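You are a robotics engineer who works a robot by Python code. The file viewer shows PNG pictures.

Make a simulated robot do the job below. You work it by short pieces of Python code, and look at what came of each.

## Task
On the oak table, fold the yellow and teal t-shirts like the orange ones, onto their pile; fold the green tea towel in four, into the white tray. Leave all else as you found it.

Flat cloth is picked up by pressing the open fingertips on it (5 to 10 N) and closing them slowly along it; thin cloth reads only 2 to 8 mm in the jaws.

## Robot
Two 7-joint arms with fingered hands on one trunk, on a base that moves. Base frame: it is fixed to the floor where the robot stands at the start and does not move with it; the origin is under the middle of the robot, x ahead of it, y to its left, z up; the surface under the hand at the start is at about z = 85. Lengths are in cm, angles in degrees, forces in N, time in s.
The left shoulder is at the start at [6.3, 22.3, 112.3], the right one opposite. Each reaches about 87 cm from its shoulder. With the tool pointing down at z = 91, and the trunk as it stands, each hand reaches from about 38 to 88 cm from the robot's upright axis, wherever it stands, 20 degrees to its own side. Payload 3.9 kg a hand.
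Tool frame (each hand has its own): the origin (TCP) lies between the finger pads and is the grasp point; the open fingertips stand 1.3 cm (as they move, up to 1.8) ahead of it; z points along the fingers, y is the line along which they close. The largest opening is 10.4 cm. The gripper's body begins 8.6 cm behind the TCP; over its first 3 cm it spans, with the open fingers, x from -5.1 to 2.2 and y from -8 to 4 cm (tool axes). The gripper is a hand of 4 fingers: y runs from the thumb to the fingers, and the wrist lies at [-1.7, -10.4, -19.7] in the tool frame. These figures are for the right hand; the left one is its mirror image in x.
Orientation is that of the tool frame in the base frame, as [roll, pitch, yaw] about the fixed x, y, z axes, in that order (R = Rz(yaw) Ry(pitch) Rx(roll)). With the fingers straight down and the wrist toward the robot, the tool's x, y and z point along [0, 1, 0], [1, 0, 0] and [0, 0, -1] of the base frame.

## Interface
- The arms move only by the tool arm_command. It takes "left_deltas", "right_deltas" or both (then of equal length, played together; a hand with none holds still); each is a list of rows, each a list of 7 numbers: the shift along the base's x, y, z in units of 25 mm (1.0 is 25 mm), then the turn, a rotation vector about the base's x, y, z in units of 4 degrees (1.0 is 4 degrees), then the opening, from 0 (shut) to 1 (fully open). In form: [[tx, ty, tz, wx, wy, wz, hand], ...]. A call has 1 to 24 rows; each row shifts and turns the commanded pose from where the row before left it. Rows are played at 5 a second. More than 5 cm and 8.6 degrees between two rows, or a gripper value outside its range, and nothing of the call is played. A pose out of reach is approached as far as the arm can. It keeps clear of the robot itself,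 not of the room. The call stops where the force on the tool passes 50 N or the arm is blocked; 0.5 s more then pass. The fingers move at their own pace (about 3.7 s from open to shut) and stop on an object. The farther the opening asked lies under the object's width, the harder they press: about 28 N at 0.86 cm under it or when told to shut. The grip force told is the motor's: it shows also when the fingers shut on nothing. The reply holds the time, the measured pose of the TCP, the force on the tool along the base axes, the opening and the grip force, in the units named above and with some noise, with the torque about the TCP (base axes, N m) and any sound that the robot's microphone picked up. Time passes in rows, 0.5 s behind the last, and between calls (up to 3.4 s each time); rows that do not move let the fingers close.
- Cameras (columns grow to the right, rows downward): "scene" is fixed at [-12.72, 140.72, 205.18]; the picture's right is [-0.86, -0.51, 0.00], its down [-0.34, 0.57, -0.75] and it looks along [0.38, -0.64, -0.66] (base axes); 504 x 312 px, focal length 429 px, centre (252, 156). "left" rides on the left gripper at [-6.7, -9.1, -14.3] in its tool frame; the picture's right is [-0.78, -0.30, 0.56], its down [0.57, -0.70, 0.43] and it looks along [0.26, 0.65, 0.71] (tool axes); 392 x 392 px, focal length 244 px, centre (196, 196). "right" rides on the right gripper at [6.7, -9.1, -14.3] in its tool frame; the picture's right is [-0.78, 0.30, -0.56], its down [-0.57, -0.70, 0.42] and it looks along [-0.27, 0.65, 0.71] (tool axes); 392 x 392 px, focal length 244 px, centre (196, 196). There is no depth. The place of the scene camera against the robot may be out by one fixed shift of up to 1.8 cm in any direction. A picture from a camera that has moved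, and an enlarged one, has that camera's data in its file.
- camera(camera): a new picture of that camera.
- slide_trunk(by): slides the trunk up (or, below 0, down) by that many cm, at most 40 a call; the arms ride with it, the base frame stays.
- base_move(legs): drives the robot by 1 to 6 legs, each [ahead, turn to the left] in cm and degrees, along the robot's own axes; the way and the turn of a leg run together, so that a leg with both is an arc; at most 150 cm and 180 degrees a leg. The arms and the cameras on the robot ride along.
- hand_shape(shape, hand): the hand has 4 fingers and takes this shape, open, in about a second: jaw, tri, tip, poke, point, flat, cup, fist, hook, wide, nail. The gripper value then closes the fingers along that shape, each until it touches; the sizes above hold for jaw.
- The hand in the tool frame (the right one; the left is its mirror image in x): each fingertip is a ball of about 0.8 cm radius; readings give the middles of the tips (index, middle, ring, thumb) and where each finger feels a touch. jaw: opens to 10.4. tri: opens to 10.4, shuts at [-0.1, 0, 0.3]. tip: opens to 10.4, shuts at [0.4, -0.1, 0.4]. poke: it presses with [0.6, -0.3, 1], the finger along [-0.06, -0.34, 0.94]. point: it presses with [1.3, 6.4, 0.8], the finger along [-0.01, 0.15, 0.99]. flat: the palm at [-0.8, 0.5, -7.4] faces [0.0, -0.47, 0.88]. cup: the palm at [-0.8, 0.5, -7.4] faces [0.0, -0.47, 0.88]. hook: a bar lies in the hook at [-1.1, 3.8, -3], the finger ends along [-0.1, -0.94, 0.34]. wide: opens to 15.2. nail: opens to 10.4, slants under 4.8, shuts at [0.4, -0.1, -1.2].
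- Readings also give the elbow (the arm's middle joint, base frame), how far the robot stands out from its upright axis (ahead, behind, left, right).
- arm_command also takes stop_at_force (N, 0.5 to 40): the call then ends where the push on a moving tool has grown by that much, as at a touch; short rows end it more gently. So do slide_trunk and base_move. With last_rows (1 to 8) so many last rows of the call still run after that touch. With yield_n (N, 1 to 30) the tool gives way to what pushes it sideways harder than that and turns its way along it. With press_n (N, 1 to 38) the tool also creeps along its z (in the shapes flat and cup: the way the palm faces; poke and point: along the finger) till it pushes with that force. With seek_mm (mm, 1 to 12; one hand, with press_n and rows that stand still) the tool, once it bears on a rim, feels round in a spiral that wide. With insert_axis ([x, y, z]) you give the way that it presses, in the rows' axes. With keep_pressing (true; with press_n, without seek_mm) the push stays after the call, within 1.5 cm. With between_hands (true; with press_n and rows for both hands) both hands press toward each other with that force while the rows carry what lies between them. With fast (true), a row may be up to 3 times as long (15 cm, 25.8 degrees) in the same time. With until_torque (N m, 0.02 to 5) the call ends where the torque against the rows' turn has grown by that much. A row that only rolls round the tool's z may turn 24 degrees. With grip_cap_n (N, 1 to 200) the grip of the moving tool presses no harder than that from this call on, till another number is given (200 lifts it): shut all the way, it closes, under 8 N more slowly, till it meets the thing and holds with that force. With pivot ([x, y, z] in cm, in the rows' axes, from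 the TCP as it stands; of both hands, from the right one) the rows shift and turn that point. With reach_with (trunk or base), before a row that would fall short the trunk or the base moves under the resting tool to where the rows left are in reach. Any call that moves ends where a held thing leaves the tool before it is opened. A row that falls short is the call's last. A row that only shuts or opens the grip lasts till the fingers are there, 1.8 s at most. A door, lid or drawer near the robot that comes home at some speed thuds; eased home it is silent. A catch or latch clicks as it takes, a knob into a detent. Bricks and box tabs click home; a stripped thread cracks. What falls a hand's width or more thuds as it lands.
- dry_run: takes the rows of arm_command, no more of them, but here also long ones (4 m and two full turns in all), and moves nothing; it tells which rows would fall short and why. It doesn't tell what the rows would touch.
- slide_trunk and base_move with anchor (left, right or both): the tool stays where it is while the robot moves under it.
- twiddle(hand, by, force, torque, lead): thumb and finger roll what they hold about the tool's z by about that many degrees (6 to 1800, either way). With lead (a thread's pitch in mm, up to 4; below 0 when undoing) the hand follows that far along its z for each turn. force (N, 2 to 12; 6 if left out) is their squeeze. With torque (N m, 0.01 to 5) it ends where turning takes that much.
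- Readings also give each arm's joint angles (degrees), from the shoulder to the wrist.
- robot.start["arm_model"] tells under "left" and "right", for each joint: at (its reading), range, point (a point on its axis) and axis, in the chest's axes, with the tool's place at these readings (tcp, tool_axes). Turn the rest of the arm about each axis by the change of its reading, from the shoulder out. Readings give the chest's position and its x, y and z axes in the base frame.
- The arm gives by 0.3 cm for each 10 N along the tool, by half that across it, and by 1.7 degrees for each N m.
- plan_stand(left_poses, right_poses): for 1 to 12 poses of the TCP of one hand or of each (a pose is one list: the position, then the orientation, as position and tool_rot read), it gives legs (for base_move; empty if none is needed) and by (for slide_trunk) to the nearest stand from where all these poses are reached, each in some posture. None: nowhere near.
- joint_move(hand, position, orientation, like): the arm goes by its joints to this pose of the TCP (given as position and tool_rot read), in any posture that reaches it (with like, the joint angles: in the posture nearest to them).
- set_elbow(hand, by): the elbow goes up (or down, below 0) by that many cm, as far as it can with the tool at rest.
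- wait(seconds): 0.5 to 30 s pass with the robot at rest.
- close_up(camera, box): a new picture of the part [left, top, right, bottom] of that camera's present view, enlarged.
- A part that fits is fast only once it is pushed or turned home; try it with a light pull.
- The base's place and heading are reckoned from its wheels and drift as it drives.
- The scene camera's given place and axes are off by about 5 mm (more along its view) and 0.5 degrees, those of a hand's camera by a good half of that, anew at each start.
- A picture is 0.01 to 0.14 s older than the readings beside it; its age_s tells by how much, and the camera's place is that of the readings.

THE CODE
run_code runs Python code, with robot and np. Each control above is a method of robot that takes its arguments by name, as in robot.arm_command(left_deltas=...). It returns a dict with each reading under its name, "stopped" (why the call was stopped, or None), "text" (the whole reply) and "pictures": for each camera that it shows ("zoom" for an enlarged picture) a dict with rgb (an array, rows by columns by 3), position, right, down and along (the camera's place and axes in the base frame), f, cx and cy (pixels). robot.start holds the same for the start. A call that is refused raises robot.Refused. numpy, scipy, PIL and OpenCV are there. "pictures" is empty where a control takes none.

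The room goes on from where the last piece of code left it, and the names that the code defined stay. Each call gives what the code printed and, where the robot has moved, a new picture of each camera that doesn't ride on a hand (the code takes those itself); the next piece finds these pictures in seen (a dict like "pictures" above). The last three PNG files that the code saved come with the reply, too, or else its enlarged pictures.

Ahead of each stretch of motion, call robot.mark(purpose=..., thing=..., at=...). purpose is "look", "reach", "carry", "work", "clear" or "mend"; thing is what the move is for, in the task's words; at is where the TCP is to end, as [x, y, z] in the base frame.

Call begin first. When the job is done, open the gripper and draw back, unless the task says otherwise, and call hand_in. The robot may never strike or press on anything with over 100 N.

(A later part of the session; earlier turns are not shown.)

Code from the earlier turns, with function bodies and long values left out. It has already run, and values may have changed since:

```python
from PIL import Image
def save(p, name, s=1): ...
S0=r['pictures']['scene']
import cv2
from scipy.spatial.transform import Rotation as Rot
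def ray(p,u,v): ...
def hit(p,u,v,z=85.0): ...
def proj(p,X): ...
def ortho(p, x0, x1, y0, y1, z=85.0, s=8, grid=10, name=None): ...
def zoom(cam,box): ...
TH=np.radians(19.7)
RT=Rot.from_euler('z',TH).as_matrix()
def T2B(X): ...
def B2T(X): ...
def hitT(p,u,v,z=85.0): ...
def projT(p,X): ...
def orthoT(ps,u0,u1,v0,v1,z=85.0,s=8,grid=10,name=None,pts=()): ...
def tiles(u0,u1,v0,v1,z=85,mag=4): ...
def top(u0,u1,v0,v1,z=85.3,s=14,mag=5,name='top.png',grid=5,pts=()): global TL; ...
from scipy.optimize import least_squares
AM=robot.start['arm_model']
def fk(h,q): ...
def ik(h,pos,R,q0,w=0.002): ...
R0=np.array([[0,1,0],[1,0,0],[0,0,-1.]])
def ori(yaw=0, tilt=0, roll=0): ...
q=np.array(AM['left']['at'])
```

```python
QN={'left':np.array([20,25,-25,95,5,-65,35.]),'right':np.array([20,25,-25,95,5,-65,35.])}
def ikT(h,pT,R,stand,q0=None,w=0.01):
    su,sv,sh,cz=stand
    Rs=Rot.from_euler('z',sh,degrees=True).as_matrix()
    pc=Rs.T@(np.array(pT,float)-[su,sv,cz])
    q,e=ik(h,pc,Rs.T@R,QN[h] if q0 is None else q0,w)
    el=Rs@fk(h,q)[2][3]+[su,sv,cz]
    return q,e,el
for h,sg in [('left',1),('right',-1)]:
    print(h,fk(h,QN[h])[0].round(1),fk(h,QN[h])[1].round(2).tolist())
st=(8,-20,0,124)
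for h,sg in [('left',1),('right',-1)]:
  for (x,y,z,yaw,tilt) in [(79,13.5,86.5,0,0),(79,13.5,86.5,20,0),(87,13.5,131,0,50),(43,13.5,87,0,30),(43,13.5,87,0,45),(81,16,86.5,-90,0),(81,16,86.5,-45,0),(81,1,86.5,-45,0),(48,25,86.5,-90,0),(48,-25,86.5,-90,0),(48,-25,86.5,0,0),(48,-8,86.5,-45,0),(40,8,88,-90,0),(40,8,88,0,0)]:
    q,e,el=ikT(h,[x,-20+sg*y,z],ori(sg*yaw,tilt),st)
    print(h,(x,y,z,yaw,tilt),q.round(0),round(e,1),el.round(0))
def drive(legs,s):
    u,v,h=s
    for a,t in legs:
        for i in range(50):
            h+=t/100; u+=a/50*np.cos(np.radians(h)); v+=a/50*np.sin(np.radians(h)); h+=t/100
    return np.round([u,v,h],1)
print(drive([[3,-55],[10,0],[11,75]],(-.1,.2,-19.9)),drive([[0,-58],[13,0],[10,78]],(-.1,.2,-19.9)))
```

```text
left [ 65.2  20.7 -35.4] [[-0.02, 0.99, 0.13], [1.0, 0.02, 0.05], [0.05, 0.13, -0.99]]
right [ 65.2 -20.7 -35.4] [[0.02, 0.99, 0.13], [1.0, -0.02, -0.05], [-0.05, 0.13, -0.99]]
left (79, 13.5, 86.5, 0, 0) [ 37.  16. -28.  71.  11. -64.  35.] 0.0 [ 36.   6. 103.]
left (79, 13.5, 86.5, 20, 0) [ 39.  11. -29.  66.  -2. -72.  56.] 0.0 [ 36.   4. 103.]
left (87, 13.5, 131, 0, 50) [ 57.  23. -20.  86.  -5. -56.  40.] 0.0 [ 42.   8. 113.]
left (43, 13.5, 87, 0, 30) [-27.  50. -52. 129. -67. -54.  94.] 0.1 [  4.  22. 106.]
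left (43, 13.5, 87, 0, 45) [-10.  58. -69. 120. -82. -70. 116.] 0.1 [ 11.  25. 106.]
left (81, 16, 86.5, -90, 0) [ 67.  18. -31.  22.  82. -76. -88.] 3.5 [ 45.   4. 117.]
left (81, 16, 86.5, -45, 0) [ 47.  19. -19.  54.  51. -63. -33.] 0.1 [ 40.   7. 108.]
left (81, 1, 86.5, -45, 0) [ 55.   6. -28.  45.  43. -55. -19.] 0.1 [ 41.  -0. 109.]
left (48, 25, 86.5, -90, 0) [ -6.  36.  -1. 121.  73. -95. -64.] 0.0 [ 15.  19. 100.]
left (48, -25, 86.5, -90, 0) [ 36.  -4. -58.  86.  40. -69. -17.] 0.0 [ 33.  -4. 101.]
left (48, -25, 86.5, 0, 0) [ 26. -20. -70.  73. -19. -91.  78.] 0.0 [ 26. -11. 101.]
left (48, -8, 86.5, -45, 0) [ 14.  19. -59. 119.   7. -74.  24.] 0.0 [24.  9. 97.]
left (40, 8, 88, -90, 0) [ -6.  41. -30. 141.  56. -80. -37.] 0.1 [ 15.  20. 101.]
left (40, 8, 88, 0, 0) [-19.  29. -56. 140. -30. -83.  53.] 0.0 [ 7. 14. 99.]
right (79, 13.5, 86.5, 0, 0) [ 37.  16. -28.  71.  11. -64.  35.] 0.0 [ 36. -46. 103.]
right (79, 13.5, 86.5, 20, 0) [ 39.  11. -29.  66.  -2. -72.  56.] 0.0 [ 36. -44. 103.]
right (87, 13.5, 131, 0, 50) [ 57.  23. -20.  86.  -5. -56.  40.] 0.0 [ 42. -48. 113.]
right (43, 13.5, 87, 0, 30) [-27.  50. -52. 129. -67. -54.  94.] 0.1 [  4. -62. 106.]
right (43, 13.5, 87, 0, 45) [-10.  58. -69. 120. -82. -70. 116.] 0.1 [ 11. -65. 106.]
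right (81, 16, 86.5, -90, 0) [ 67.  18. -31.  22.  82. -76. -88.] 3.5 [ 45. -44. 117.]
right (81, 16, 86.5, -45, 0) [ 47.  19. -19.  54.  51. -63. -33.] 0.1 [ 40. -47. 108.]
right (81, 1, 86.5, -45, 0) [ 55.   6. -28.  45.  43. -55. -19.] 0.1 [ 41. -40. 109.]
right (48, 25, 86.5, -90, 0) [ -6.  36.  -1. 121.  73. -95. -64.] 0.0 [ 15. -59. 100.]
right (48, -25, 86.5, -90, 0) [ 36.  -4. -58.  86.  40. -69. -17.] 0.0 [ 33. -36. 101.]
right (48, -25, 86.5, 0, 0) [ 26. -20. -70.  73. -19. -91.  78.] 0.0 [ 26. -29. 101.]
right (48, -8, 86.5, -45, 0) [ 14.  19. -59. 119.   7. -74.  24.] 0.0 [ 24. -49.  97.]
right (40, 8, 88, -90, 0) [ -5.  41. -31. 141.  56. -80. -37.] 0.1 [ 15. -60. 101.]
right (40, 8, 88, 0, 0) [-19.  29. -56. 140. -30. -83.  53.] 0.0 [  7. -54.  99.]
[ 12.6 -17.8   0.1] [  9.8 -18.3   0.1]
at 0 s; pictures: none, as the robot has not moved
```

```python
LAST=dict(robot.start)
def upd(r):
    for k,v in r.items():
        if k!='pictures': LAST[k]=v
    return r
def pose(h):
    return B2T(LAST[h+'_position']), RT.T@Rot.from_euler('xyz',LAST[h+'_tool_rot'],degrees=True).as_matrix()
def stand():
    x,y,hd=LAST['robot x, y, heading']; p=B2T([x,y,0]); return (p[0],p[1],hd-19.7,LAST['chest position'][2])
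def mark(purpose,thing,at): robot.mark(purpose=purpose,thing=thing,at=[round(float(a),1) for a in T2B(at)])
def state():
    for h in ['left','right']:
        p,R=pose(h)
        print(h,p.round(1),'z',R[:,2].round(2),'y',R[:,1].round(2),'F',B2T(LAST[h+'_force']).round(1),'w',LAST[h+'_grip_width'],'g',LAST[h+'_grasp_force'],'q',np.round(LAST[h+'_joint angles']),'el',B2T(LAST[h+'_elbow']).round(0))
    print('stand',np.round(stand(),1),'stopped',LAST['stopped'],'t',LAST['time'])
legs=[[0,-62],[14,0],[8,82]]
print(drive(legs,stand()[:3]))
mark('reach','yellow t-shirt',[60,-20,120])
upd(robot.slide_trunk(by=12))
r=upd(robot.base_move(legs=legs)); print(r['text']); state()
```

```text
[  7.4 -18.4   0.1]
time: 9.5
left_position: [33.27, 42.48, 118.99]
left_tool_rot: [179.7, 0.4, 109.0]
left_force: [0.0, 0.0, 0.0]
left_ft_torque: [0.01, 0.0, 0.01]
left_grip_width: 10.38
left_grasp_force: 0.1
left_shape: jaw
left_fingertips: [[-1.19, 5.94, 0.29], [1.1, 6.03, 0.36], [3.49, 5.94, 0.0], [-0.01, -5.97, 0.08]]
left_joint angles: [-19.1, 62.9, 57.9, 131.7, 82.6, -98.2, 15.0]
left_elbow: [-0.88, 32.4, 113.79]
right_position: [59.27, 6.75, 121.92]
right_tool_rot: [179.7, 0.0, 108.9]
right_force: [0.2, 0.2, 0.2]
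right_ft_torque: [-0.05, 0.04, 0.0]
right_grip_width: 10.38
right_grasp_force: 0.2
right_shape: jaw
right_fingertips: [[1.26, 5.87, 0.25], [-1.05, 6.03, 0.38], [-3.5, 6.0, 0.05], [-0.01, -5.96, 0.11]]
right_joint angles: [99.3, 43.4, -59.9, 97.2, -108.4, 95.9, -107.8]
right_elbow: [56.69, -31.1, 135.1]
trunk travel left (down, up): [-69.4, 24.6]
robot x, y, heading: [13.57, -14.92, 19.3]
stands out: [58.0, 24.0, 56.0, 36.0]
chest position: [13.34, -14.57, 124.16]
chest axes: [[0.9451, 0.3267, 0.0004], [-0.3267, 0.9451, 0.0003], [-0.0003, -0.0004, 1.0]]
left [ 45.6  28.8 119. ] z [ 0.01 -0.01 -1.  ] y [ 1.   -0.01  0.01] F [0. 0. 0.] w 10.38 g 0.1 q [-19.  63.  58. 132.  83. -98.  15.] el [ 10.  31. 114.]
right [ 58.1 -13.6 121.9] z [ 0.01 -0.   -1.  ] y [ 1.   -0.01  0.01] F [0.3 0.1 0.2] w 10.38 g 0.2 q [  99.   43.  -60.   97. -108.   96. -108.] el [ 43. -48. 135.]
stand [  7.7 -18.6  -0.4 124.2] stopped None t 9.5
at 10 s; pictures: scene
```

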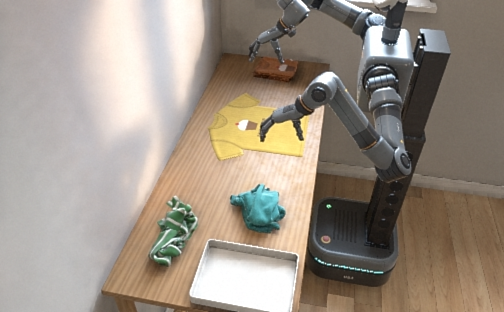

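```python
def cam(h): return robot.camera(camera=h)['pictures'][h]
PL=cam('left');PR=cam('right')
a=orthoT(PL,30,98,-50,50,z=85.3,s=10,grid=5);b=orthoT(PR,30,98,-85,15,z=85.3,s=10,grid=5)
Image.fromarray(np.vstack([a,b])).save('a.png')
save(zoom('scene',[245,50,305,87]),'b.png',2.5)
for h,tg in [('right',[70,-30.5,104]),('left',[70,-3,104])]:
    q1,e,el=ikT(h,tg,ori(0,0),stand()); q0=np.array(LAST[h+'_joint angles'])
    print(h,q1.round(0))
    for s in np.linspace(0,1,9):
        p,R,pts=fk(h,q0+(q1-q0)*s); print((p+[7.7,-18.6,124]).round(0),(pts[3]+[7.7,-18.6,124]).round(0))
```

```text
right [ 36.  18. -24. 105.  13. -97.  36.]
[ 58. -13. 122.] [ 43. -48. 135.]
[ 51.  -2. 123.] [ 44. -48. 131.]
[ 47.   5. 133.] [ 45. -48. 127.]
[ 49.   3. 144.] [ 45. -48. 123.]
[ 59.  -4. 150.] [ 44. -48. 118.]
[ 70. -14. 147.] [ 43. -48. 114.]
[ 78. -22. 134.] [ 41. -47. 110.]
[ 78. -28. 118.] [ 38. -47. 107.]
[ 70. -30. 104.] [ 35. -47. 103.]
left [ 33.  23. -20. 108.  16. -96.  34.]
[ 45.  29. 119.] [  9.  30. 114.]
[ 48.  29. 115.] [ 12.  29. 111.]
[ 51.  29. 111.] [ 14.  28. 108.]
[ 55.  26. 108.] [ 18.  26. 106.]
[ 58.  23. 105.] [ 21.  24. 104.]
[ 62.  18. 103.] [ 24.  21. 103.]
[ 65.  12. 102.] [ 28.  19. 102.]
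[ 68.   5. 103.] [ 31.  15. 103.]
[ 70.  -3. 104.] [ 34.  12. 103.]
at 10 s; pictures: a.png, b.png
```

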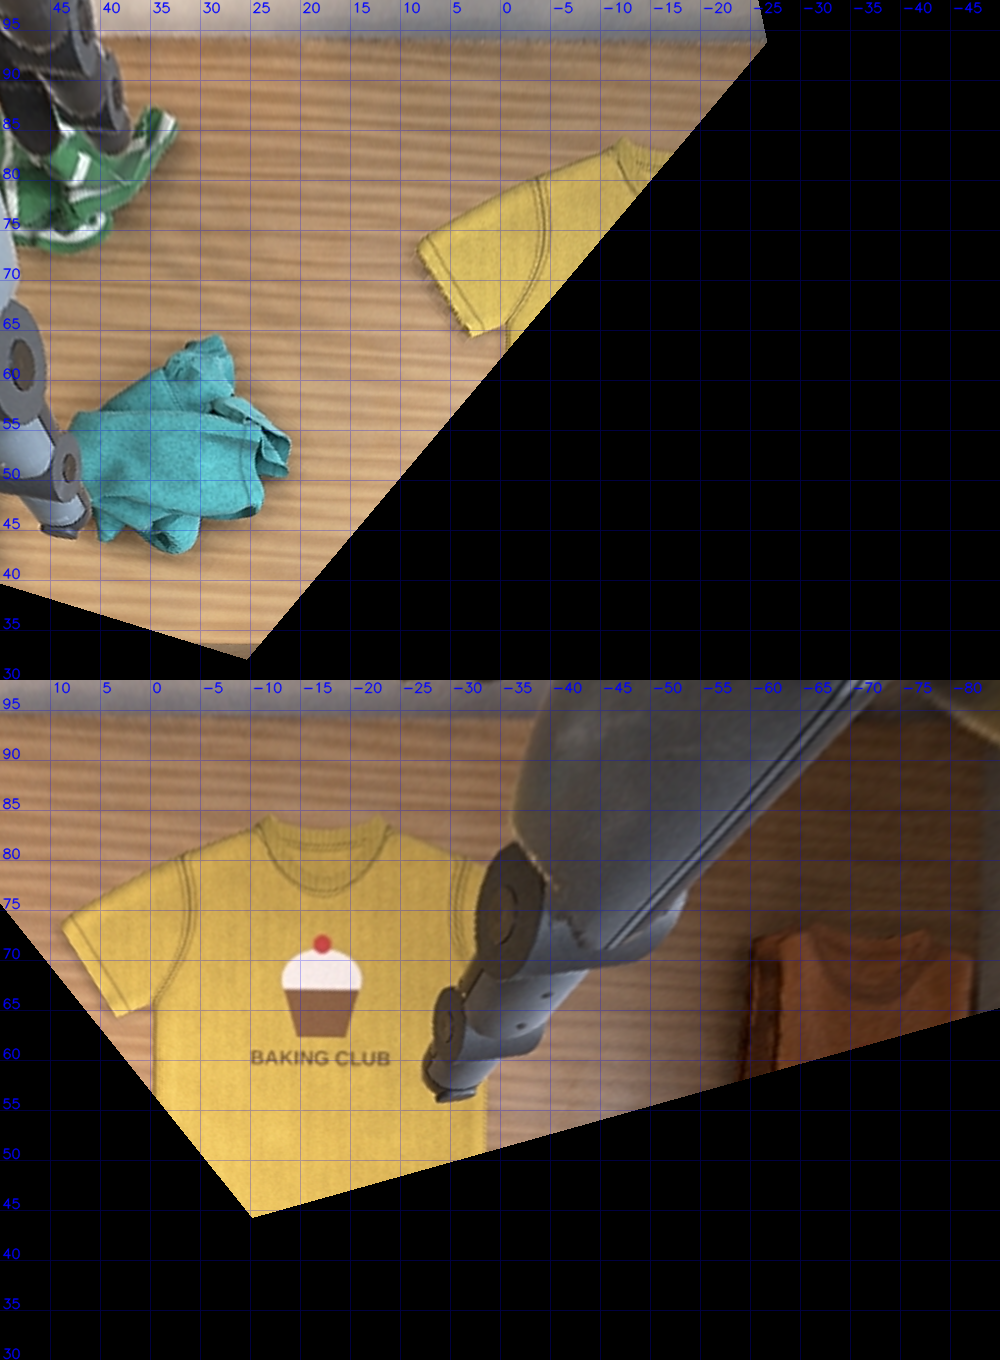

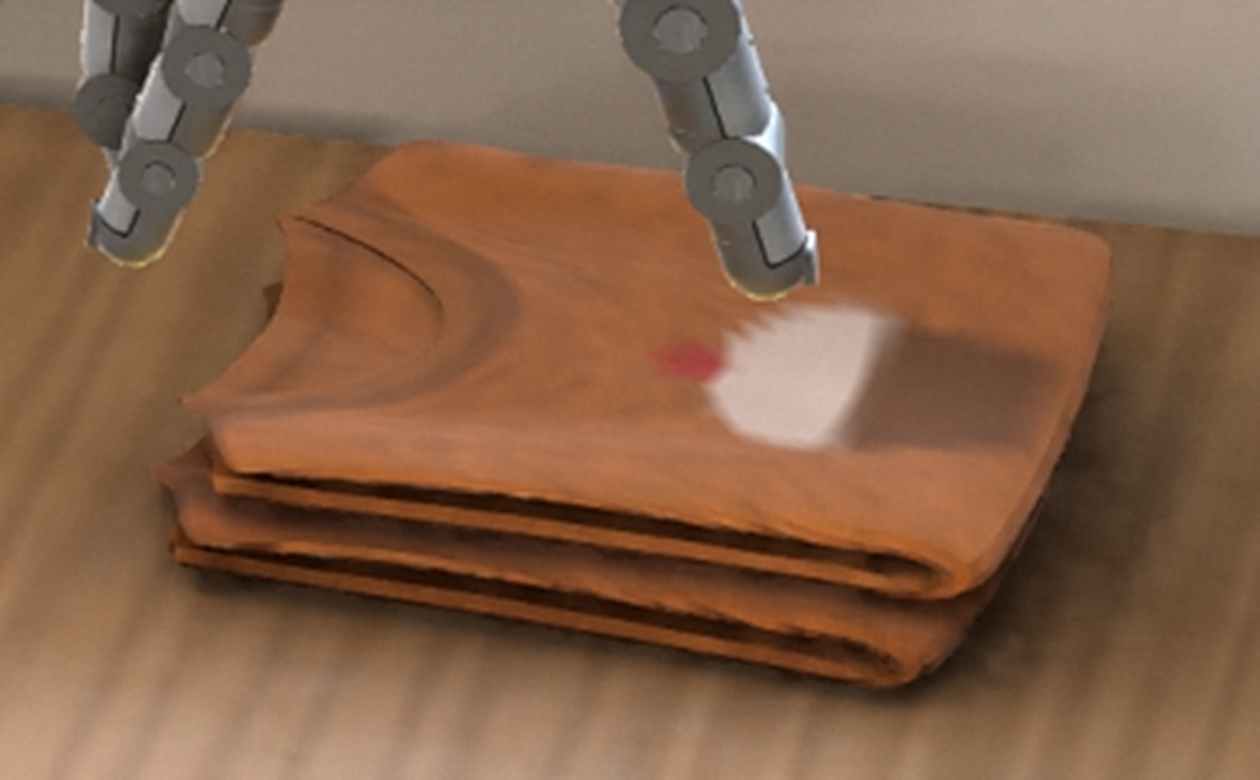

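```python
def tri(obs):
    A=np.zeros((3,3));b=np.zeros(3)
    for o,d in obs:
        d=d/np.linalg.norm(d);M=np.eye(3)-np.outer(d,d);A+=M;b+=M@o
    X=np.linalg.solve(A,b)
    return X,[round(float(np.linalg.norm(np.cross(X-o,d/np.linalg.norm(d)))),2) for o,d in obs]
SOFF=np.array([-1.3,0.3,0])   # scene camera correction, table axes
def rayT(p,u,v):
    o=B2T(p['position'])
    if abs(p['position'][2]-205.18)<.01: o=o+SOFF
    return o,B2T(ray(p,u,v))
def hz(p,u,v,z):
    o,d=rayT(p,u,v); return o+d*(z-o[2])/d[2]
Zp=zoom('scene',[245,50,305,87])
oR=B2T(PR['position'])
for (a,b),(uu,vv) in [((182,402),(98-(927-680)/10,15-812/10)),((280,220),(98-(931-680)/10,15-925/10))]:
    print(tri([rayT(Zp,a/2.5,b/2.5),(oR,np.array([uu,vv,85.3])-oR)]))
for z in [89,90]:
    print(z,[hz(Zp,a/2.5,b/2.5,z).round(1) for a,b in [(232,470),(412,145),(1105,240),(970,575),(690,360)]])
print([hz(Zp,a/2.5,b/2.5,85.2).round(1) for a,b in [(175,560),(890,687)]])
mark('reach','yellow t-shirt',[72,-30.5,102])
def jm(h,p,R,like):
    return upd(robot.joint_move(hand=h,position=T2B(p).tolist(),orientation=Rot.from_matrix(RT@R).as_euler('xyz',degrees=True).tolist(),like=[float(a) for a in like]))
q1,e,el=ikT('right',[70,-30.5,104],ori(0,0),stand())
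try:
    r=jm('right',[70,-30.5,104],ori(0,0),q1); print(r['text']); state()
except robot.Refused as e: print(e)
```

```text
(array([ 72.7760235 , -64.59282292,  86.83276709]), [0.2, 0.2])
(array([ 72.67407163, -76.96638791,  85.61975326]), [0.08, 0.08])
89 [array([ 70.4, -58.1,  89. ]), array([ 68.8, -75.4,  89. ]), array([ 50.2, -73.9,  89. ]), array([ 51.6, -56.7,  89. ]), array([ 59.9, -65.7,  89. ])]
90 [array([ 70.1, -56.4,  90. ]), array([ 68.5, -73.6,  90. ]), array([ 50.1, -72.1,  90. ]), array([ 51.4, -55. ,  90. ]), array([ 59.7, -64. ,  90. ])]
[array([ 72.2, -59.8,  85.2]), array([ 53.5, -57.3,  85.2])]
time: 14.0
left_position: [33.29, 42.54, 118.96]
left_tool_rot: [179.8, 0.4, 109.0]
left_force: [-0.1, 0.3, 0.0]
left_ft_torque: [-0.05, -0.01, -0.03]
left_grip_width: 10.38
left_grasp_force: 0.0
left_shape: jaw
left_fingertips: [[-1.19, 5.94, 0.29], [1.1, 6.03, 0.36], [3.49, 5.94, 0.0], [-0.01, -5.97, 0.08]]
left_joint angles: [-19.0, 62.9, 57.9, 131.7, 82.6, -98.2, 14.9]
left_elbow: [-0.88, 32.4, 113.79]
right_position: [76.2, -5.13, 103.95]
right_tool_rot: [-179.9, -0.1, 109.6]
right_force: [0.3, 0.0, 0.1]
right_ft_torque: [-0.01, 0.05, 0.03]
right_grip_width: 10.38
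right_grasp_force: 0.1
right_shape: jaw
right_fingertips: [[1.26, 5.87, 0.25], [-1.05, 6.03, 0.38], [-3.5, 6.0, 0.05], [-0.01, -5.96, 0.11]]
right_joint angles: [39.4, 29.5, -30.7, 107.1, 23.2, -93.6, 45.1]
right_elbow: [50.89, -36.1, 106.49]
trunk travel left (down, up): [-69.4, 24.6]
robot x, y, heading: [13.56, -14.92, 19.3]
stands out: [70.0, 24.0, 56.0, 40.0]
chest position: [13.39, -14.53, 124.15]
chest axes: [[0.9451, 0.3267, -0.0001], [-0.3267, 0.9451, -0.0001], [0.0001, 0.0001, 1.0]]
left [ 45.7  28.8 119. ] z [ 0.   -0.01 -1.  ] y [ 1.   -0.01  0.  ] F [0.  0.3 0. ] w 10.38 g 0.0 q [-19.  63.  58. 132.  83. -98.  15.] el [ 10.  31. 114.]
right [ 70.  -30.5 104. ] z [-0.  0. -1.] y [ 1. -0. -0.] F [ 0.3 -0.1  0.1] w 10.38 g 0.1 q [ 39.  30. -31. 107.  23. -94.  45.] el [ 36. -51. 106.]
stand [  7.7 -18.6  -0.4 124.2] stopped None t 14.0
at 14 s; pictures: scene, 024_zoom.png
```

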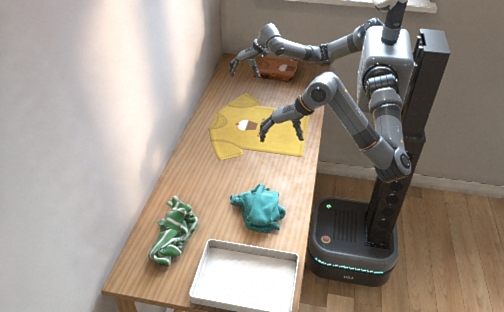

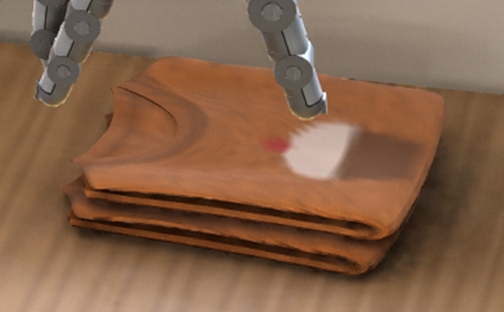

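```python
from scipy.interpolate import PchipInterpolator, CubicSpline
from scipy.spatial.transform import Slerp
GRIP={'left':1.0,'right':1.0}
def mkpath(h,keys):
    p0,R0_=pose(h)
    P=[p0];Rs=[R0_];G=[GRIP[h]]
    for k in keys:
        P.append(np.array(k[0],float) if k[0] is not None else P[-1])
        Rs.append(k[1] if len(k)>1 and k[1] is not None else Rs[-1])
        G.append(k[2] if len(k)>2 and k[2] is not None else G[-1])
    return np.array(P),Rot.from_matrix(np.array(Rs)),np.array(G)
def plan(L=None,R=None,step=3.5,ang=7.0,smooth=True,nmin=1):
    ks={h:mkpath(h,k) for h,k in (('left',L),('right',R)) if k}
    n=len(next(iter(ks.values()))[0])
    dur=np.zeros(n-1)
    for P,Rs,G in ks.values():
        d=np.linalg.norm(np.diff(P,axis=0),axis=1)/np.array(step)
        a=np.degrees((Rs[1:]*Rs[:-1].inv()).magnitude())/ang
        dur=np.maximum(dur,np.maximum(d,a))
    dur=np.maximum(dur,.3); t=np.r_[0,np.cumsum(dur)]
    N=max(nmin,int(np.ceil(t[-1])))
    while True:
        ts=np.linspace(0,t[-1],N+1); out={};ok=True;paths={}
        for h,(P,Rs,G) in ks.items():
            pp=PchipInterpolator(t,P)(ts) if smooth and n>2 else np.stack([np.interp(ts,t,P[:,i]) for i in range(3)],1)
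            rr=Slerp(t,Rs)(ts); gg=np.interp(ts,t,G)
            dp=T2B(np.diff(pp,axis=0)); dr=T2B(np.degrees((rr[1:]*rr[:-1].inv()).as_rotvec()))
            if np.linalg.norm(dp,axis=1).max()>4.9 or np.linalg.norm(dr,axis=1).max()>8.4: ok=False
            out[h]=np.c_[dp/2.5,dr/4,np.clip(gg[1:],0,1)]; paths[h]=(pp,rr)
        if ok: break
        N+=1
    global PATHS; PATHS=paths
    return out
def play(rows,**kw):
    N=len(next(iter(rows.values()))); k=int(np.ceil(N/24)); idx=np.linspace(0,N,k+1).round().astype(int)
    for a,b in zip(idx[:-1],idx[1:]):
        r=upd(robot.arm_command(**{h+'_deltas':v[a:b].tolist() for h,v in rows.items()},**kw))
        for h,v in rows.items(): GRIP[h]=float(v[b-1,6])
        extra=[l for l in r['text'].split('\n') if not l.startswith(('time','left_','right_','trunk travel','robot x','stands out','chest '))]
        if extra: print(extra)
        if r['stopped']: print('STOPPED',r['stopped']); break
    return r
def go(L=None,R=None,step=3.5,ang=7.0,smooth=True,nmin=1,**kw):
    return play(plan(L,R,step,ang,smooth,nmin),**kw)
def dry(rows):
    N=len(next(iter(rows.values()))); k=int(np.ceil(N/24)); out={}
    for h,v in rows.items():
        o=[]
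        for i in range(0,N,k):
            c=v[i:i+k]; rr=Rot.identity()
            for x in c: rr=Rot.from_rotvec(np.radians(x[3:6]*4))*rr
            o.append(list(c[:,:3].sum(0))+list(np.degrees(rr.as_rotvec())/4)+[c[-1,6]])
        out[h+'_deltas']=[[float(a) for a in x] for x in o]
    print(N,'rows:',robot.dry_run(**out)['text'])
mark('reach','yellow t-shirt',[78.3,-3.8,88])
rows=plan(L=[([70,2,101],ori(0,0),.6),([78.3,-3.8,89],ori(0,0),.48)],R=[([75,-30.3,98],ori(0,0),.6),([78.3,-30.2,89],ori(0,0),.48)])
dry(rows); r=play(rows); state(); print(r['pictures'].keys())
def hc(name='h.png',s=1.7):
    global PL,PR
    PL=cam('left');PR=cam('right')
    im=Image.fromarray(np.hstack([PL['rgb'],PR['rgb']]).astype(np.uint8)); im.resize((int(im.width*s),int(im.height*s)),Image.LANCZOS).save(name)
hc()
def sv(c,w=110,name='sv.png',s=2):
    global SV
    uv=projT(S0,np.array(c,float)-SOFF); hh=w*312/504
    x=min(max(uv[0]-w/2,0),504-w); y=min(max(uv[1]-hh/2,0),312-hh)
    SV=zoom('scene',[x,y,x+w,y+hh]); save(SV,name,s); return SV
sv([75,-17,90],130);
```

```text
17 rows: every row is in reach
left fingertips at the last pose, as now bent (base frame): [[81.0, 23.7, 88.7], [80.3, 25.9, 88.6], [79.5, 28.1, 89.0], [69.4, 20.8, 88.9]]
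right fingertips at the last pose, as now bent (base frame): [[89.0, 1.1, 88.8], [89.9, -1.0, 88.7], [90.7, -3.3, 89.1], [78.3, -4.1, 88.9]]
["left joints allow a turn about the tool's z of: [80.0, -80.0]", "right joints allow a turn about the tool's z of: [70.0, -80.0]"]
left [78.3 -3.8 89. ] z [ 0.  0. -1.] y [ 1. -0.  0.] F [-0.1 -0.2  0.1] w 4.93 g 0.0 q [ 48.  39. -56.  81.  31. -60.  56.] el [ 38.  17. 111.]
right [ 78.3 -30.1  89.1] z [ 0. -0. -1.] y [1.   0.01 0.  ] F [ 0.2 -0.1  0.1] w 4.87 g 0.1 q [ 41.  22. -39.  75.  18. -66.  43.] el [ 37. -47. 105.]
stand [  7.7 -18.6  -0.4 124.2] stopped None t 18.0
dict_keys([])
at 18 s; pictures: scene, h.png, sv.png
```

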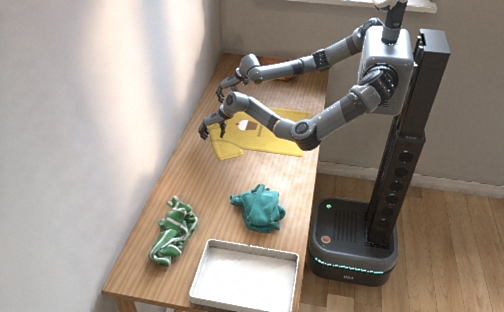

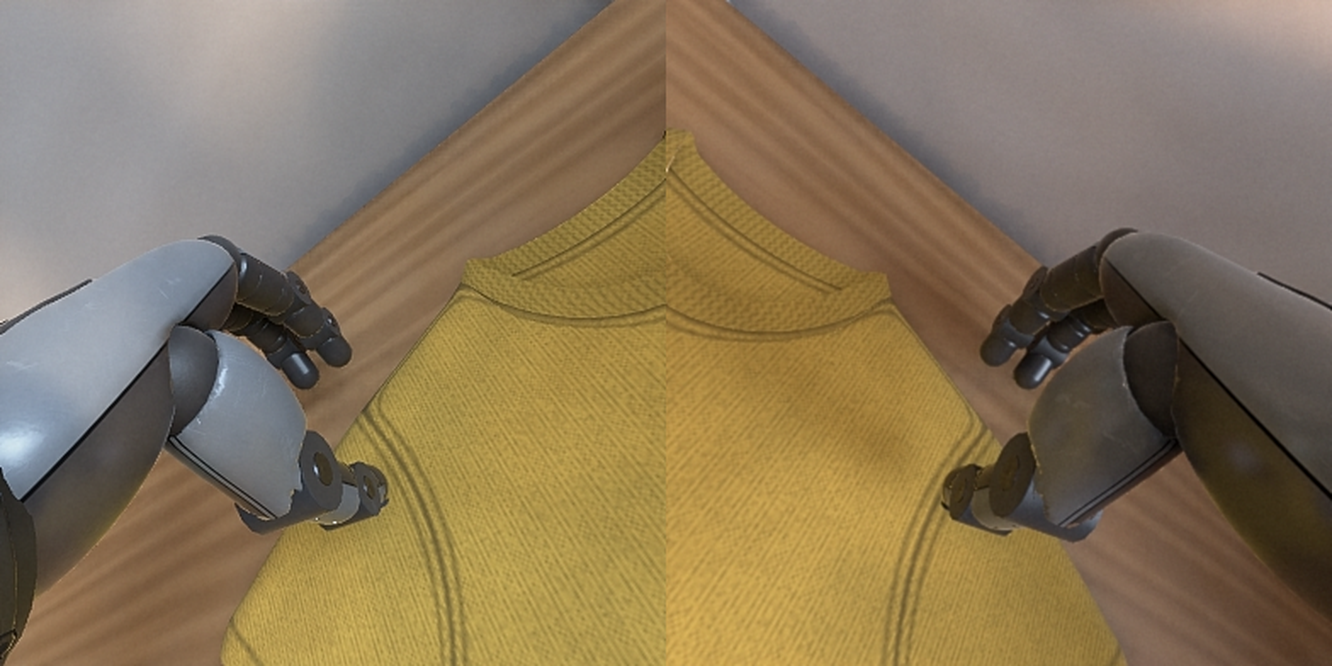

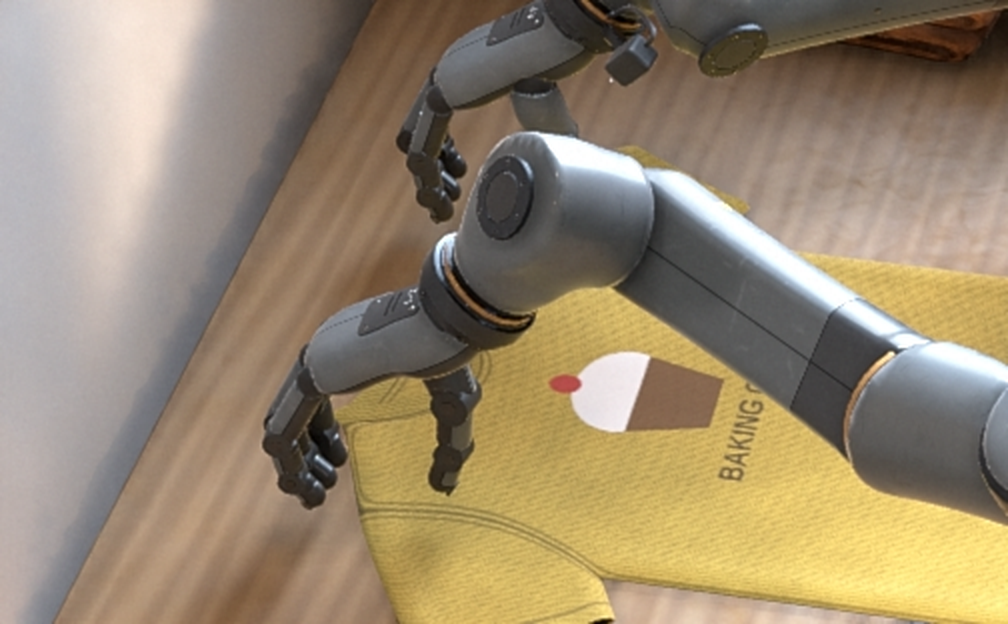

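```python
def pinch(hands,down=1.4,n=6,wait=6,shift=None,dg=0.045):
    rows={}
    N=max(int(np.ceil(GRIP[h]/dg)) for h in hands)
    for h in hands:
        g=GRIP[h]; z=pose(h)[1][:,2]
        dn=down[h] if isinstance(down,dict) else down
        rr=[list(T2B(z)*dn/2/2.5)+[0,0,0,g]]*2+[[0,0,0,0,0,0,g]]*wait
        sh=T2B(shift[h])/N/2.5 if shift and h in shift else np.zeros(3)
        rr+=[list(sh)+[0,0,0,g*(1-(i+1)/N)] for i in range(N)]+[[0,0,0,0,0,0,0]]*3
        rows[h]=np.array(rr,float)
    r=play(rows,press_n=n); state(); return r
r=pinch(['left','right']); print(r['text']); hc(); sv([75,-17,90],130);
```

```text
["left joints allow a turn about the tool's z of: [70.0, -80.0]", "right joints allow a turn about the tool's z of: [70.0, -70.0]"]
left [78.3 -3.9 86.3] z [ 0.01  0.   -1.  ] y [ 1.   -0.    0.01] F [1.3 0.3 6.1] w 0.2 g 27.6 q [ 46.  37. -57.  77.  29. -56.  56.] el [ 38.  16. 110.]
right [ 78.3 -30.2  86.3] z [ 0.01  0.   -1.  ] y [1.   0.   0.01] F [-0.3 -0.9  6.9] w 0.61 g 27.5 q [ 40.  21. -40.  71.  16. -62.  43.] el [ 36. -47. 105.]
stand [  7.7 -18.6  -0.4 124.2] stopped None t 26.5
time: 26.5
left_position: [75.04, 22.76, 86.35]
left_tool_rot: [179.4, -0.1, 109.7]
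left_force: [1.1, 0.7, 6.1]
left_mean force: [0.31, 0.38, 5.29]
left_ft_torque: [-0.03, -0.06, 0.03]
left_grip_width: 0.2
left_grasp_force: 27.6
left_shape: jaw
left_fingertips: [[-0.7, 0.73, 0.29], [1.02, 0.83, 0.27], [2.99, 0.43, -0.04], [0.08, 0.36, -0.16]]
left_joint angles: [46.5, 36.6, -57.2, 77.1, 28.8, -56.3, 56.1]
left_elbow: [30.49, 27.79, 109.6]
right_position: [83.88, -2.01, 86.26]
right_tool_rot: [179.6, 0.0, 109.9]
right_force: [0.0, -1.0, 6.9]
right_mean force: [0.48, 0.01, 5.24]
right_ft_torque: [0.07, 0.0, 0.0]
right_grip_width: 0.61
right_grasp_force: 27.5
right_shape: jaw
right_fingertips: [[0.75, 1.09, 0.25], [-1.07, 1.02, 0.3], [-3.09, 0.58, 0.04], [0.06, -0.34, -0.04]]
right_touch: [[1.3, 1.18, 1.13], -, -, -]
right_joint angles: [40.3, 20.6, -39.7, 71.1, 16.4, -61.9, 43.3]
right_elbow: [49.81, -31.59, 104.89]
left joints allow a turn about the tool's z of: [70.0, -80.0]
right joints allow a turn about the tool's z of: [70.0, -70.0]
trunk travel left (down, up): [-69.4, 24.6]
robot x, y, heading: [13.56, -14.92, 19.3]
stands out: [76.0, 24.0, 42.0, 36.0]
chest position: [13.22, -14.59, 124.17]
chest axes: [[0.9451, 0.3267, 0.0017], [-0.3267, 0.9451, 0.0001], [-0.0015, -0.0007, 1.0]]
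at 27 s; pictures: scene, h.png, sv.png
```

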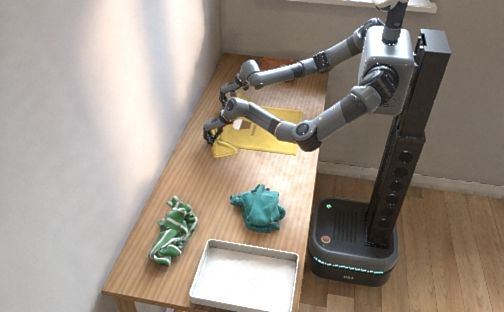

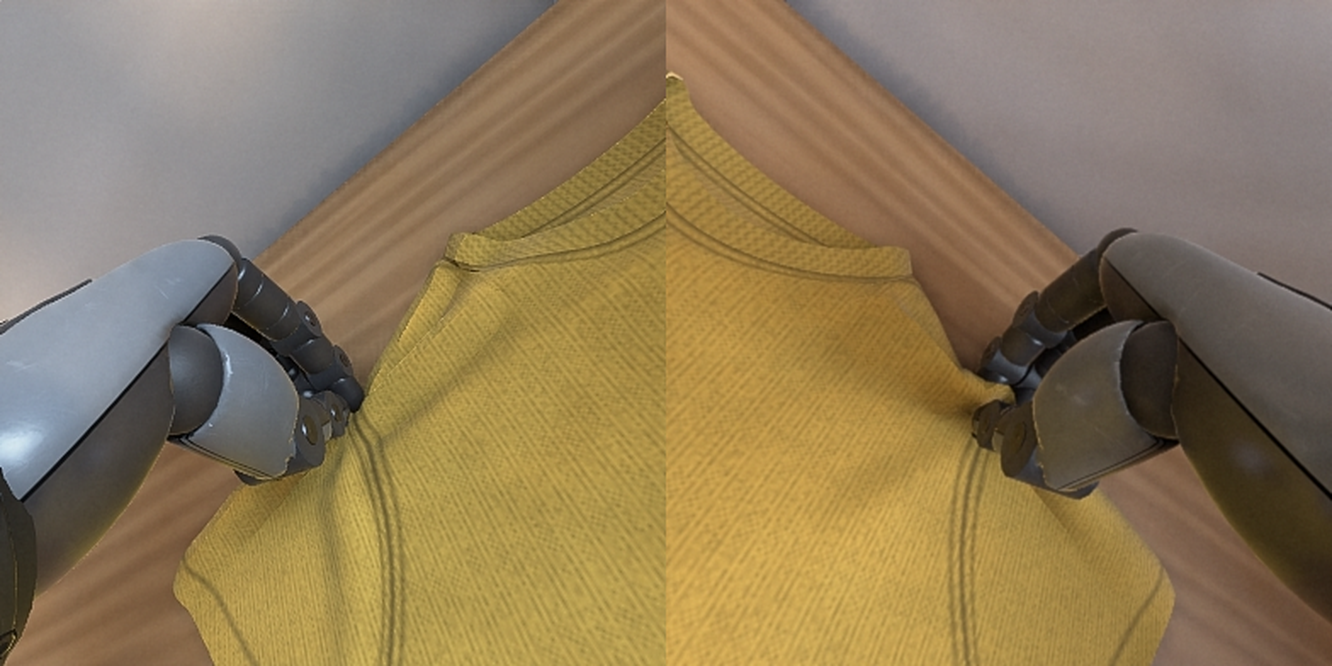

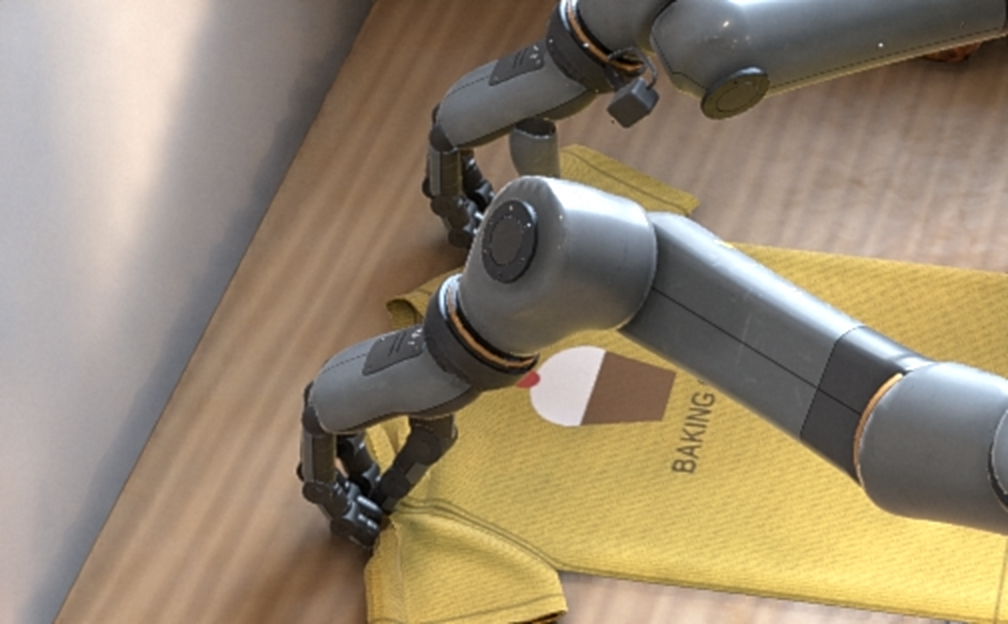

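```python
mark('work','yellow t-shirt',[80,-3.8,108])
r=go(L=[([78.3,-3.8,90],ori(0,0)),([80,-3.6,108],ori(0,25))],R=[([78.3,-30.2,90],ori(0,0)),([80,-30.4,108],ori(0,25))],step=2.5)
state(); hc(); sv([70,-17,98],150);
```

```text
["left joints allow a turn about the tool's z of: [150.0, -140.0]", "right joints allow a turn about the tool's z of: [130.0, -140.0]"]
left [ 80.   -3.6 107.5] z [ 0.41 -0.   -0.91] y [0.91 0.01 0.41] F [ 0.2 -0.6 -0.4] w 0.12 g 28.2 q [ 47.  48. -47. 101.  15. -62.  64.] el [ 37.  21. 113.]
right [ 80.  -30.4 107.5] z [ 0.41 -0.   -0.91] y [ 0.91 -0.    0.41] F [ 0.   0.4 -0.6] w 0.46 g 27.5 q [ 41.  28. -33.  96.   4. -68.  48.] el [ 36. -50. 107.]
stand [  7.7 -18.6  -0.4 124.1] stopped None t 29.0
at 30 s; pictures: scene, h.png, sv.png
```

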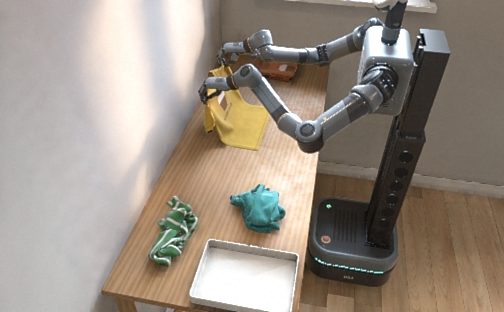

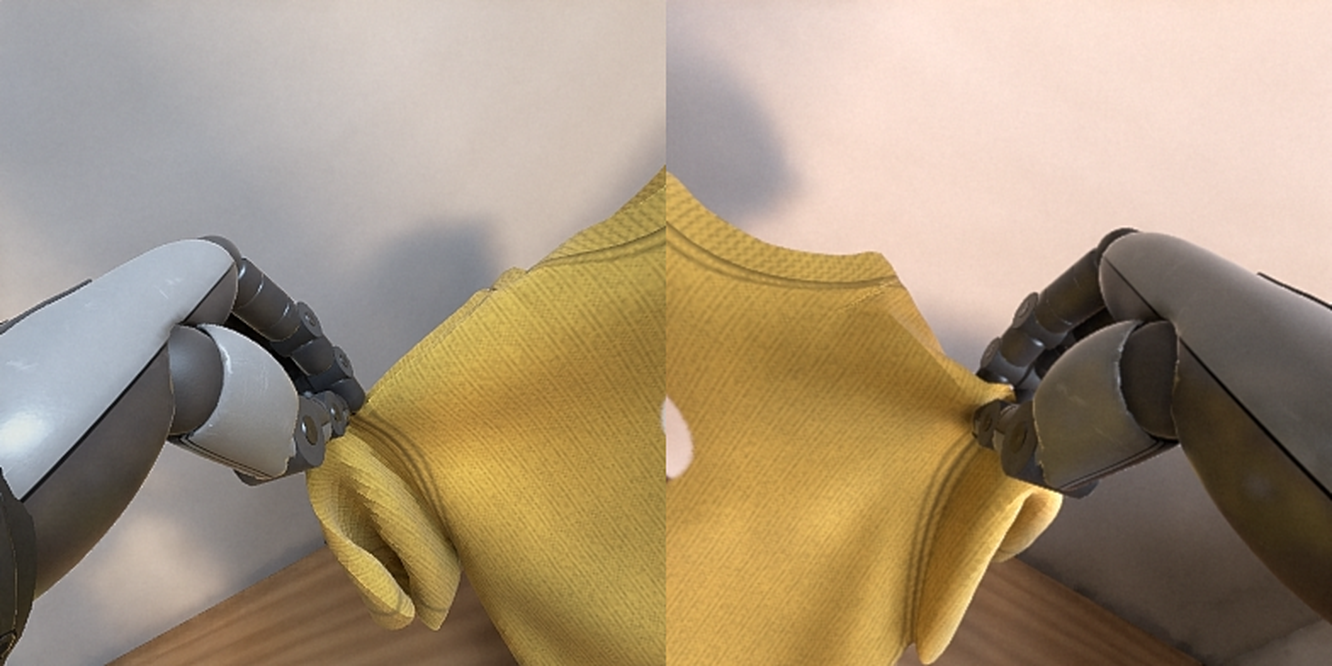

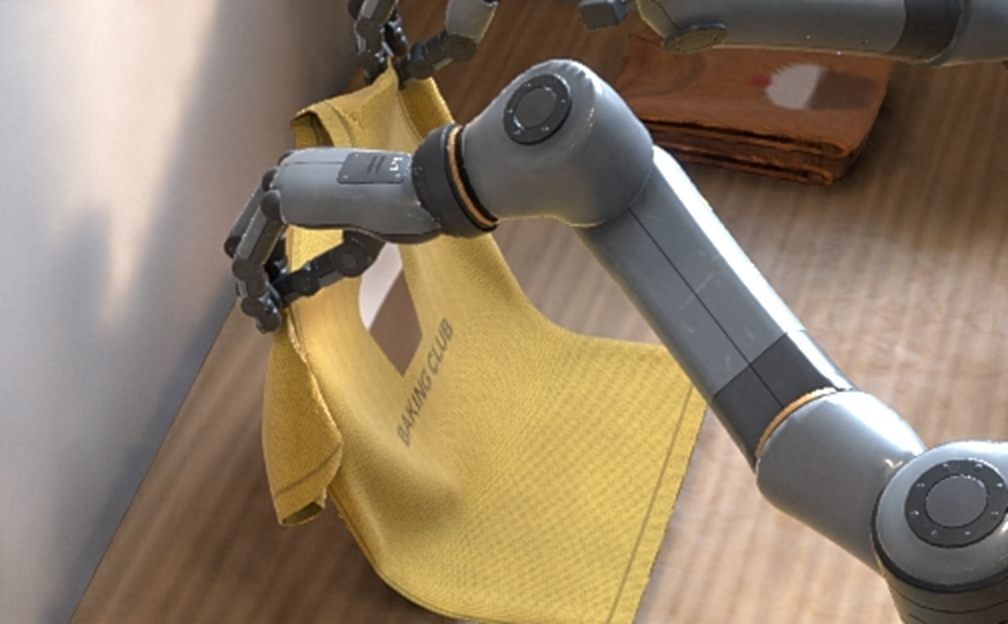

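```python
def both(keys,vc,half,yaw=0):
    # keys: (u,z,tilt[,grip])
    L=[([k[0],vc+half,k[1]],ori(-yaw,k[2]),k[3] if len(k)>3 else None) for k in keys]
    R=[([k[0],vc-half,k[1]],ori(yaw,k[2]),k[3] if len(k)>3 else None) for k in keys]
    return dict(L=L,R=R)
mark('work','yellow t-shirt',[43,-4,88])
rows=plan(**both([(84,120,38),(87,128.5,45)],-17.3,13.4),step=2.5); dry(rows); play(rows); state()
sv([80,-17,105],150,name='a.png')
```

```text
9 rows: every row is in reach
left fingertips at the last pose, as now bent (base frame): [[84.1, 25.2, 128.8], [83.5, 26.9, 128.8], [82.4, 28.6, 128.7], [83.2, 25.8, 128.9]]
right fingertips at the last pose, as now bent (base frame): [[92.8, 1.5, 129.1], [93.5, -0.3, 128.9], [93.6, -2.3, 128.9], [92.0, 0.3, 128.3]]
["left joints allow a turn about the tool's z of: [120.0, -110.0]", "right joints allow a turn about the tool's z of: [110.0, -110.0]"]
left [ 87.   -3.9 128.5] z [ 0.71 -0.   -0.7 ] y [ 0.7  -0.01  0.71] F [-0.1 -0.1 -0.5] w 0.12 g 27.8 q [ 64.  46. -44.  89.  10. -55.  62.] el [ 41.  18. 120.]
right [ 87.  -30.7 128.5] z [ 0.71  0.   -0.7 ] y [0.7  0.   0.71] F [ 0.2  0.5 -0.5] w 0.43 g 27.8 q [ 60.  28. -28.  85.   1. -58.  47.] el [ 42. -48. 115.]
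stand [  7.7 -18.6  -0.4 124.2] stopped None t 32.4
at 33 s; pictures: scene, a.png
```

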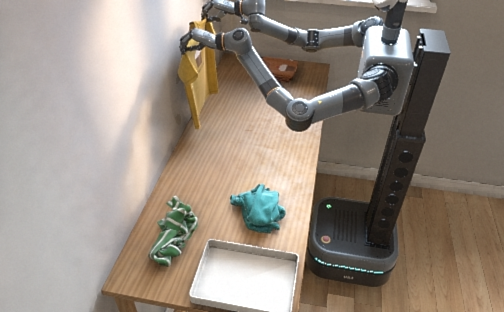

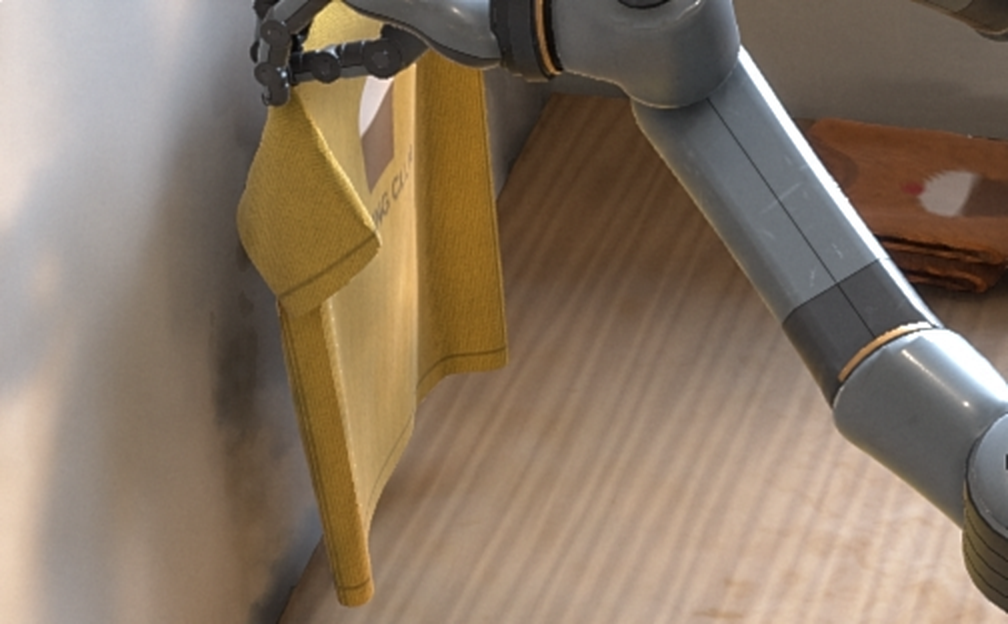

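```python
mark('work','yellow t-shirt',[43,-4,88.5])
rows=plan(**both([(82,123.5,45),(73,116,42),(57,101,38),(43,89,32)],-17.5,13.5),step=2.6); dry(rows); play(rows); state()
sv([60,-17,88],170,name='a.png'); hc()
```

```text
23 rows: every row is in reach
left fingertips at the last pose, as now bent (base frame): [[42.7, 10.3, 89.2], [42.1, 12.0, 89.2], [41.0, 13.6, 89.2], [41.9, 10.9, 89.4]]
right fingertips at the last pose, as now bent (base frame): [[51.6, -13.6, 89.3], [52.2, -15.4, 89.2], [52.3, -17.4, 89.3], [50.7, -14.8, 88.9]]
["left joints allow a turn about the tool's z of: [100.0, -120.0]", "right joints allow a turn about the tool's z of: [80.0, -90.0]"]
left [43. -4. 89.] z [ 0.53  0.01 -0.85] y [0.85 0.   0.53] F [ 0.6 -0.3 -0.2] w 0.12 g 27.7 q [-10.  63. -67. 133. -63. -69. 104.] el [ 12.  29. 109.]
right [ 43. -31.  89.] z [ 0.53  0.01 -0.85] y [ 0.85 -0.    0.53] F [ 0.6  0.5 -0.2] w 0.43 g 27.9 q [-29.  46. -50. 131. -69. -52.  91.] el [  2. -59. 105.]
stand [  7.7 -18.6  -0.4 124.2] stopped None t 38.2
at 38 s; pictures: scene, a.png, h.png
```

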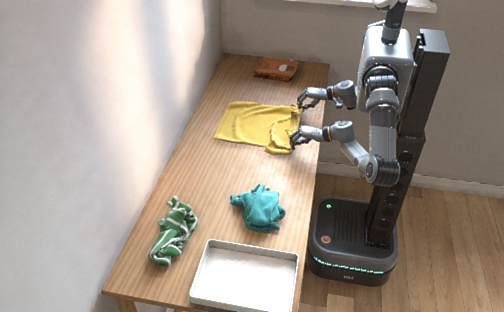

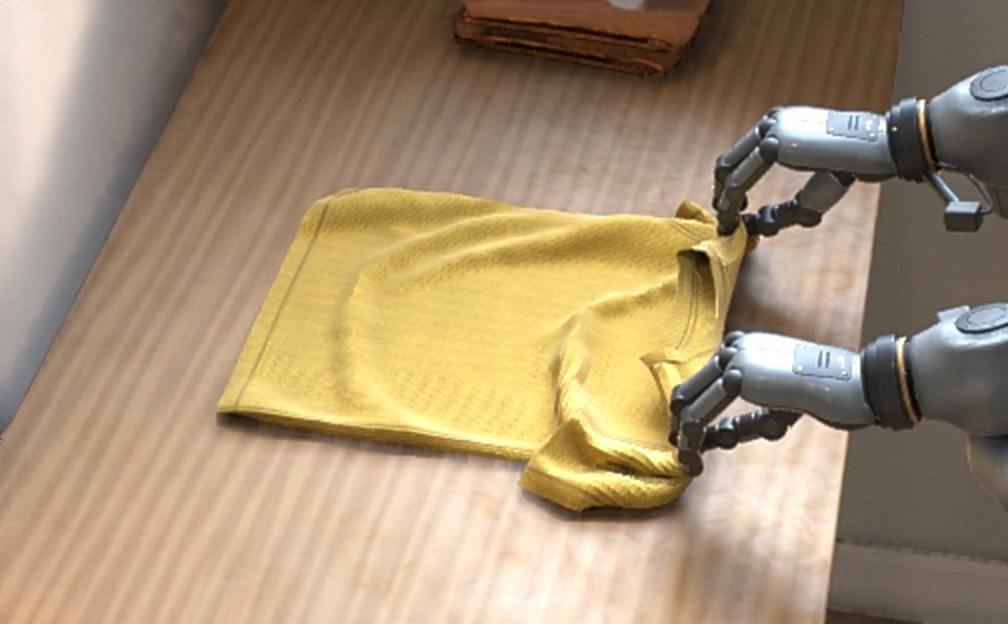

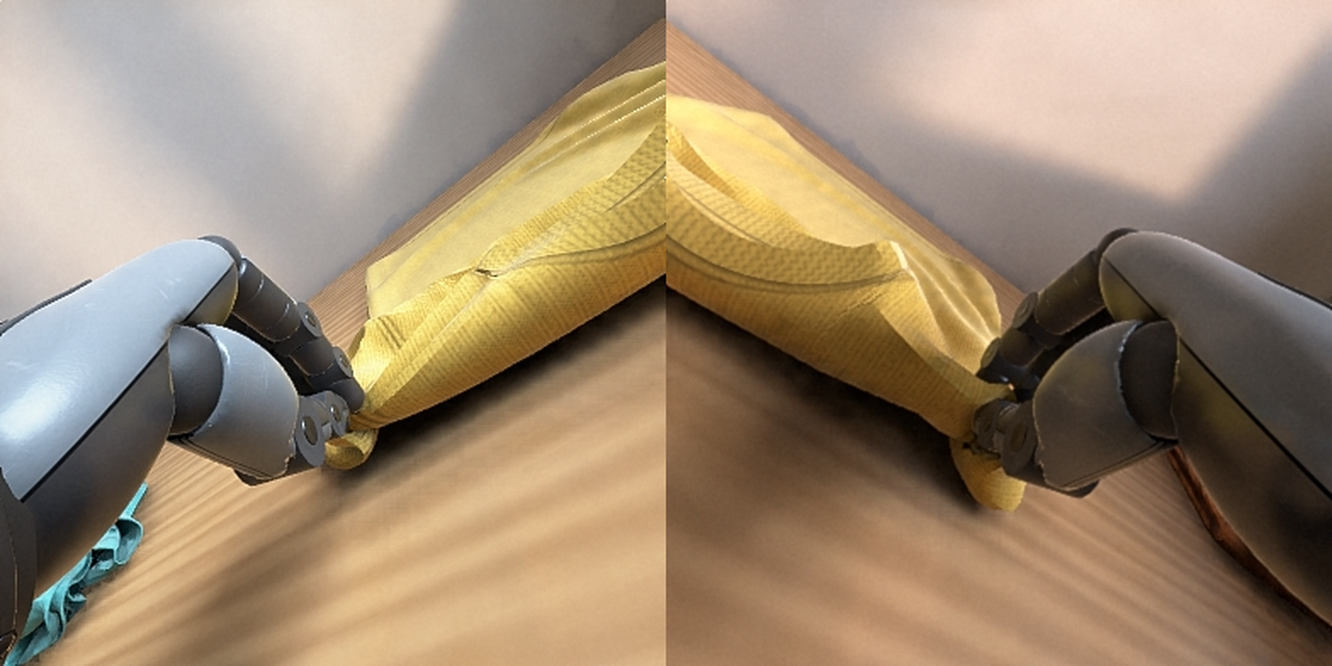

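```python
def top(u0,u1,v0,v1,z=85.4,s=14,mag=5,name='top.png',grid=5,pts=()):
    global TL
    TL=[dict(t,position=t['position']+T2B(SOFF)) for t in tiles(u0,u1,v0,v1,z,mag)]
    return orthoT(TL,u0,u1,v0,v1,z,s,grid,name,pts)
top(30,92,-52,18,s=16);
sv([55,-30,87],70,name='a.png');
```

```text
at 38 s; pictures: top.png, a.png
```

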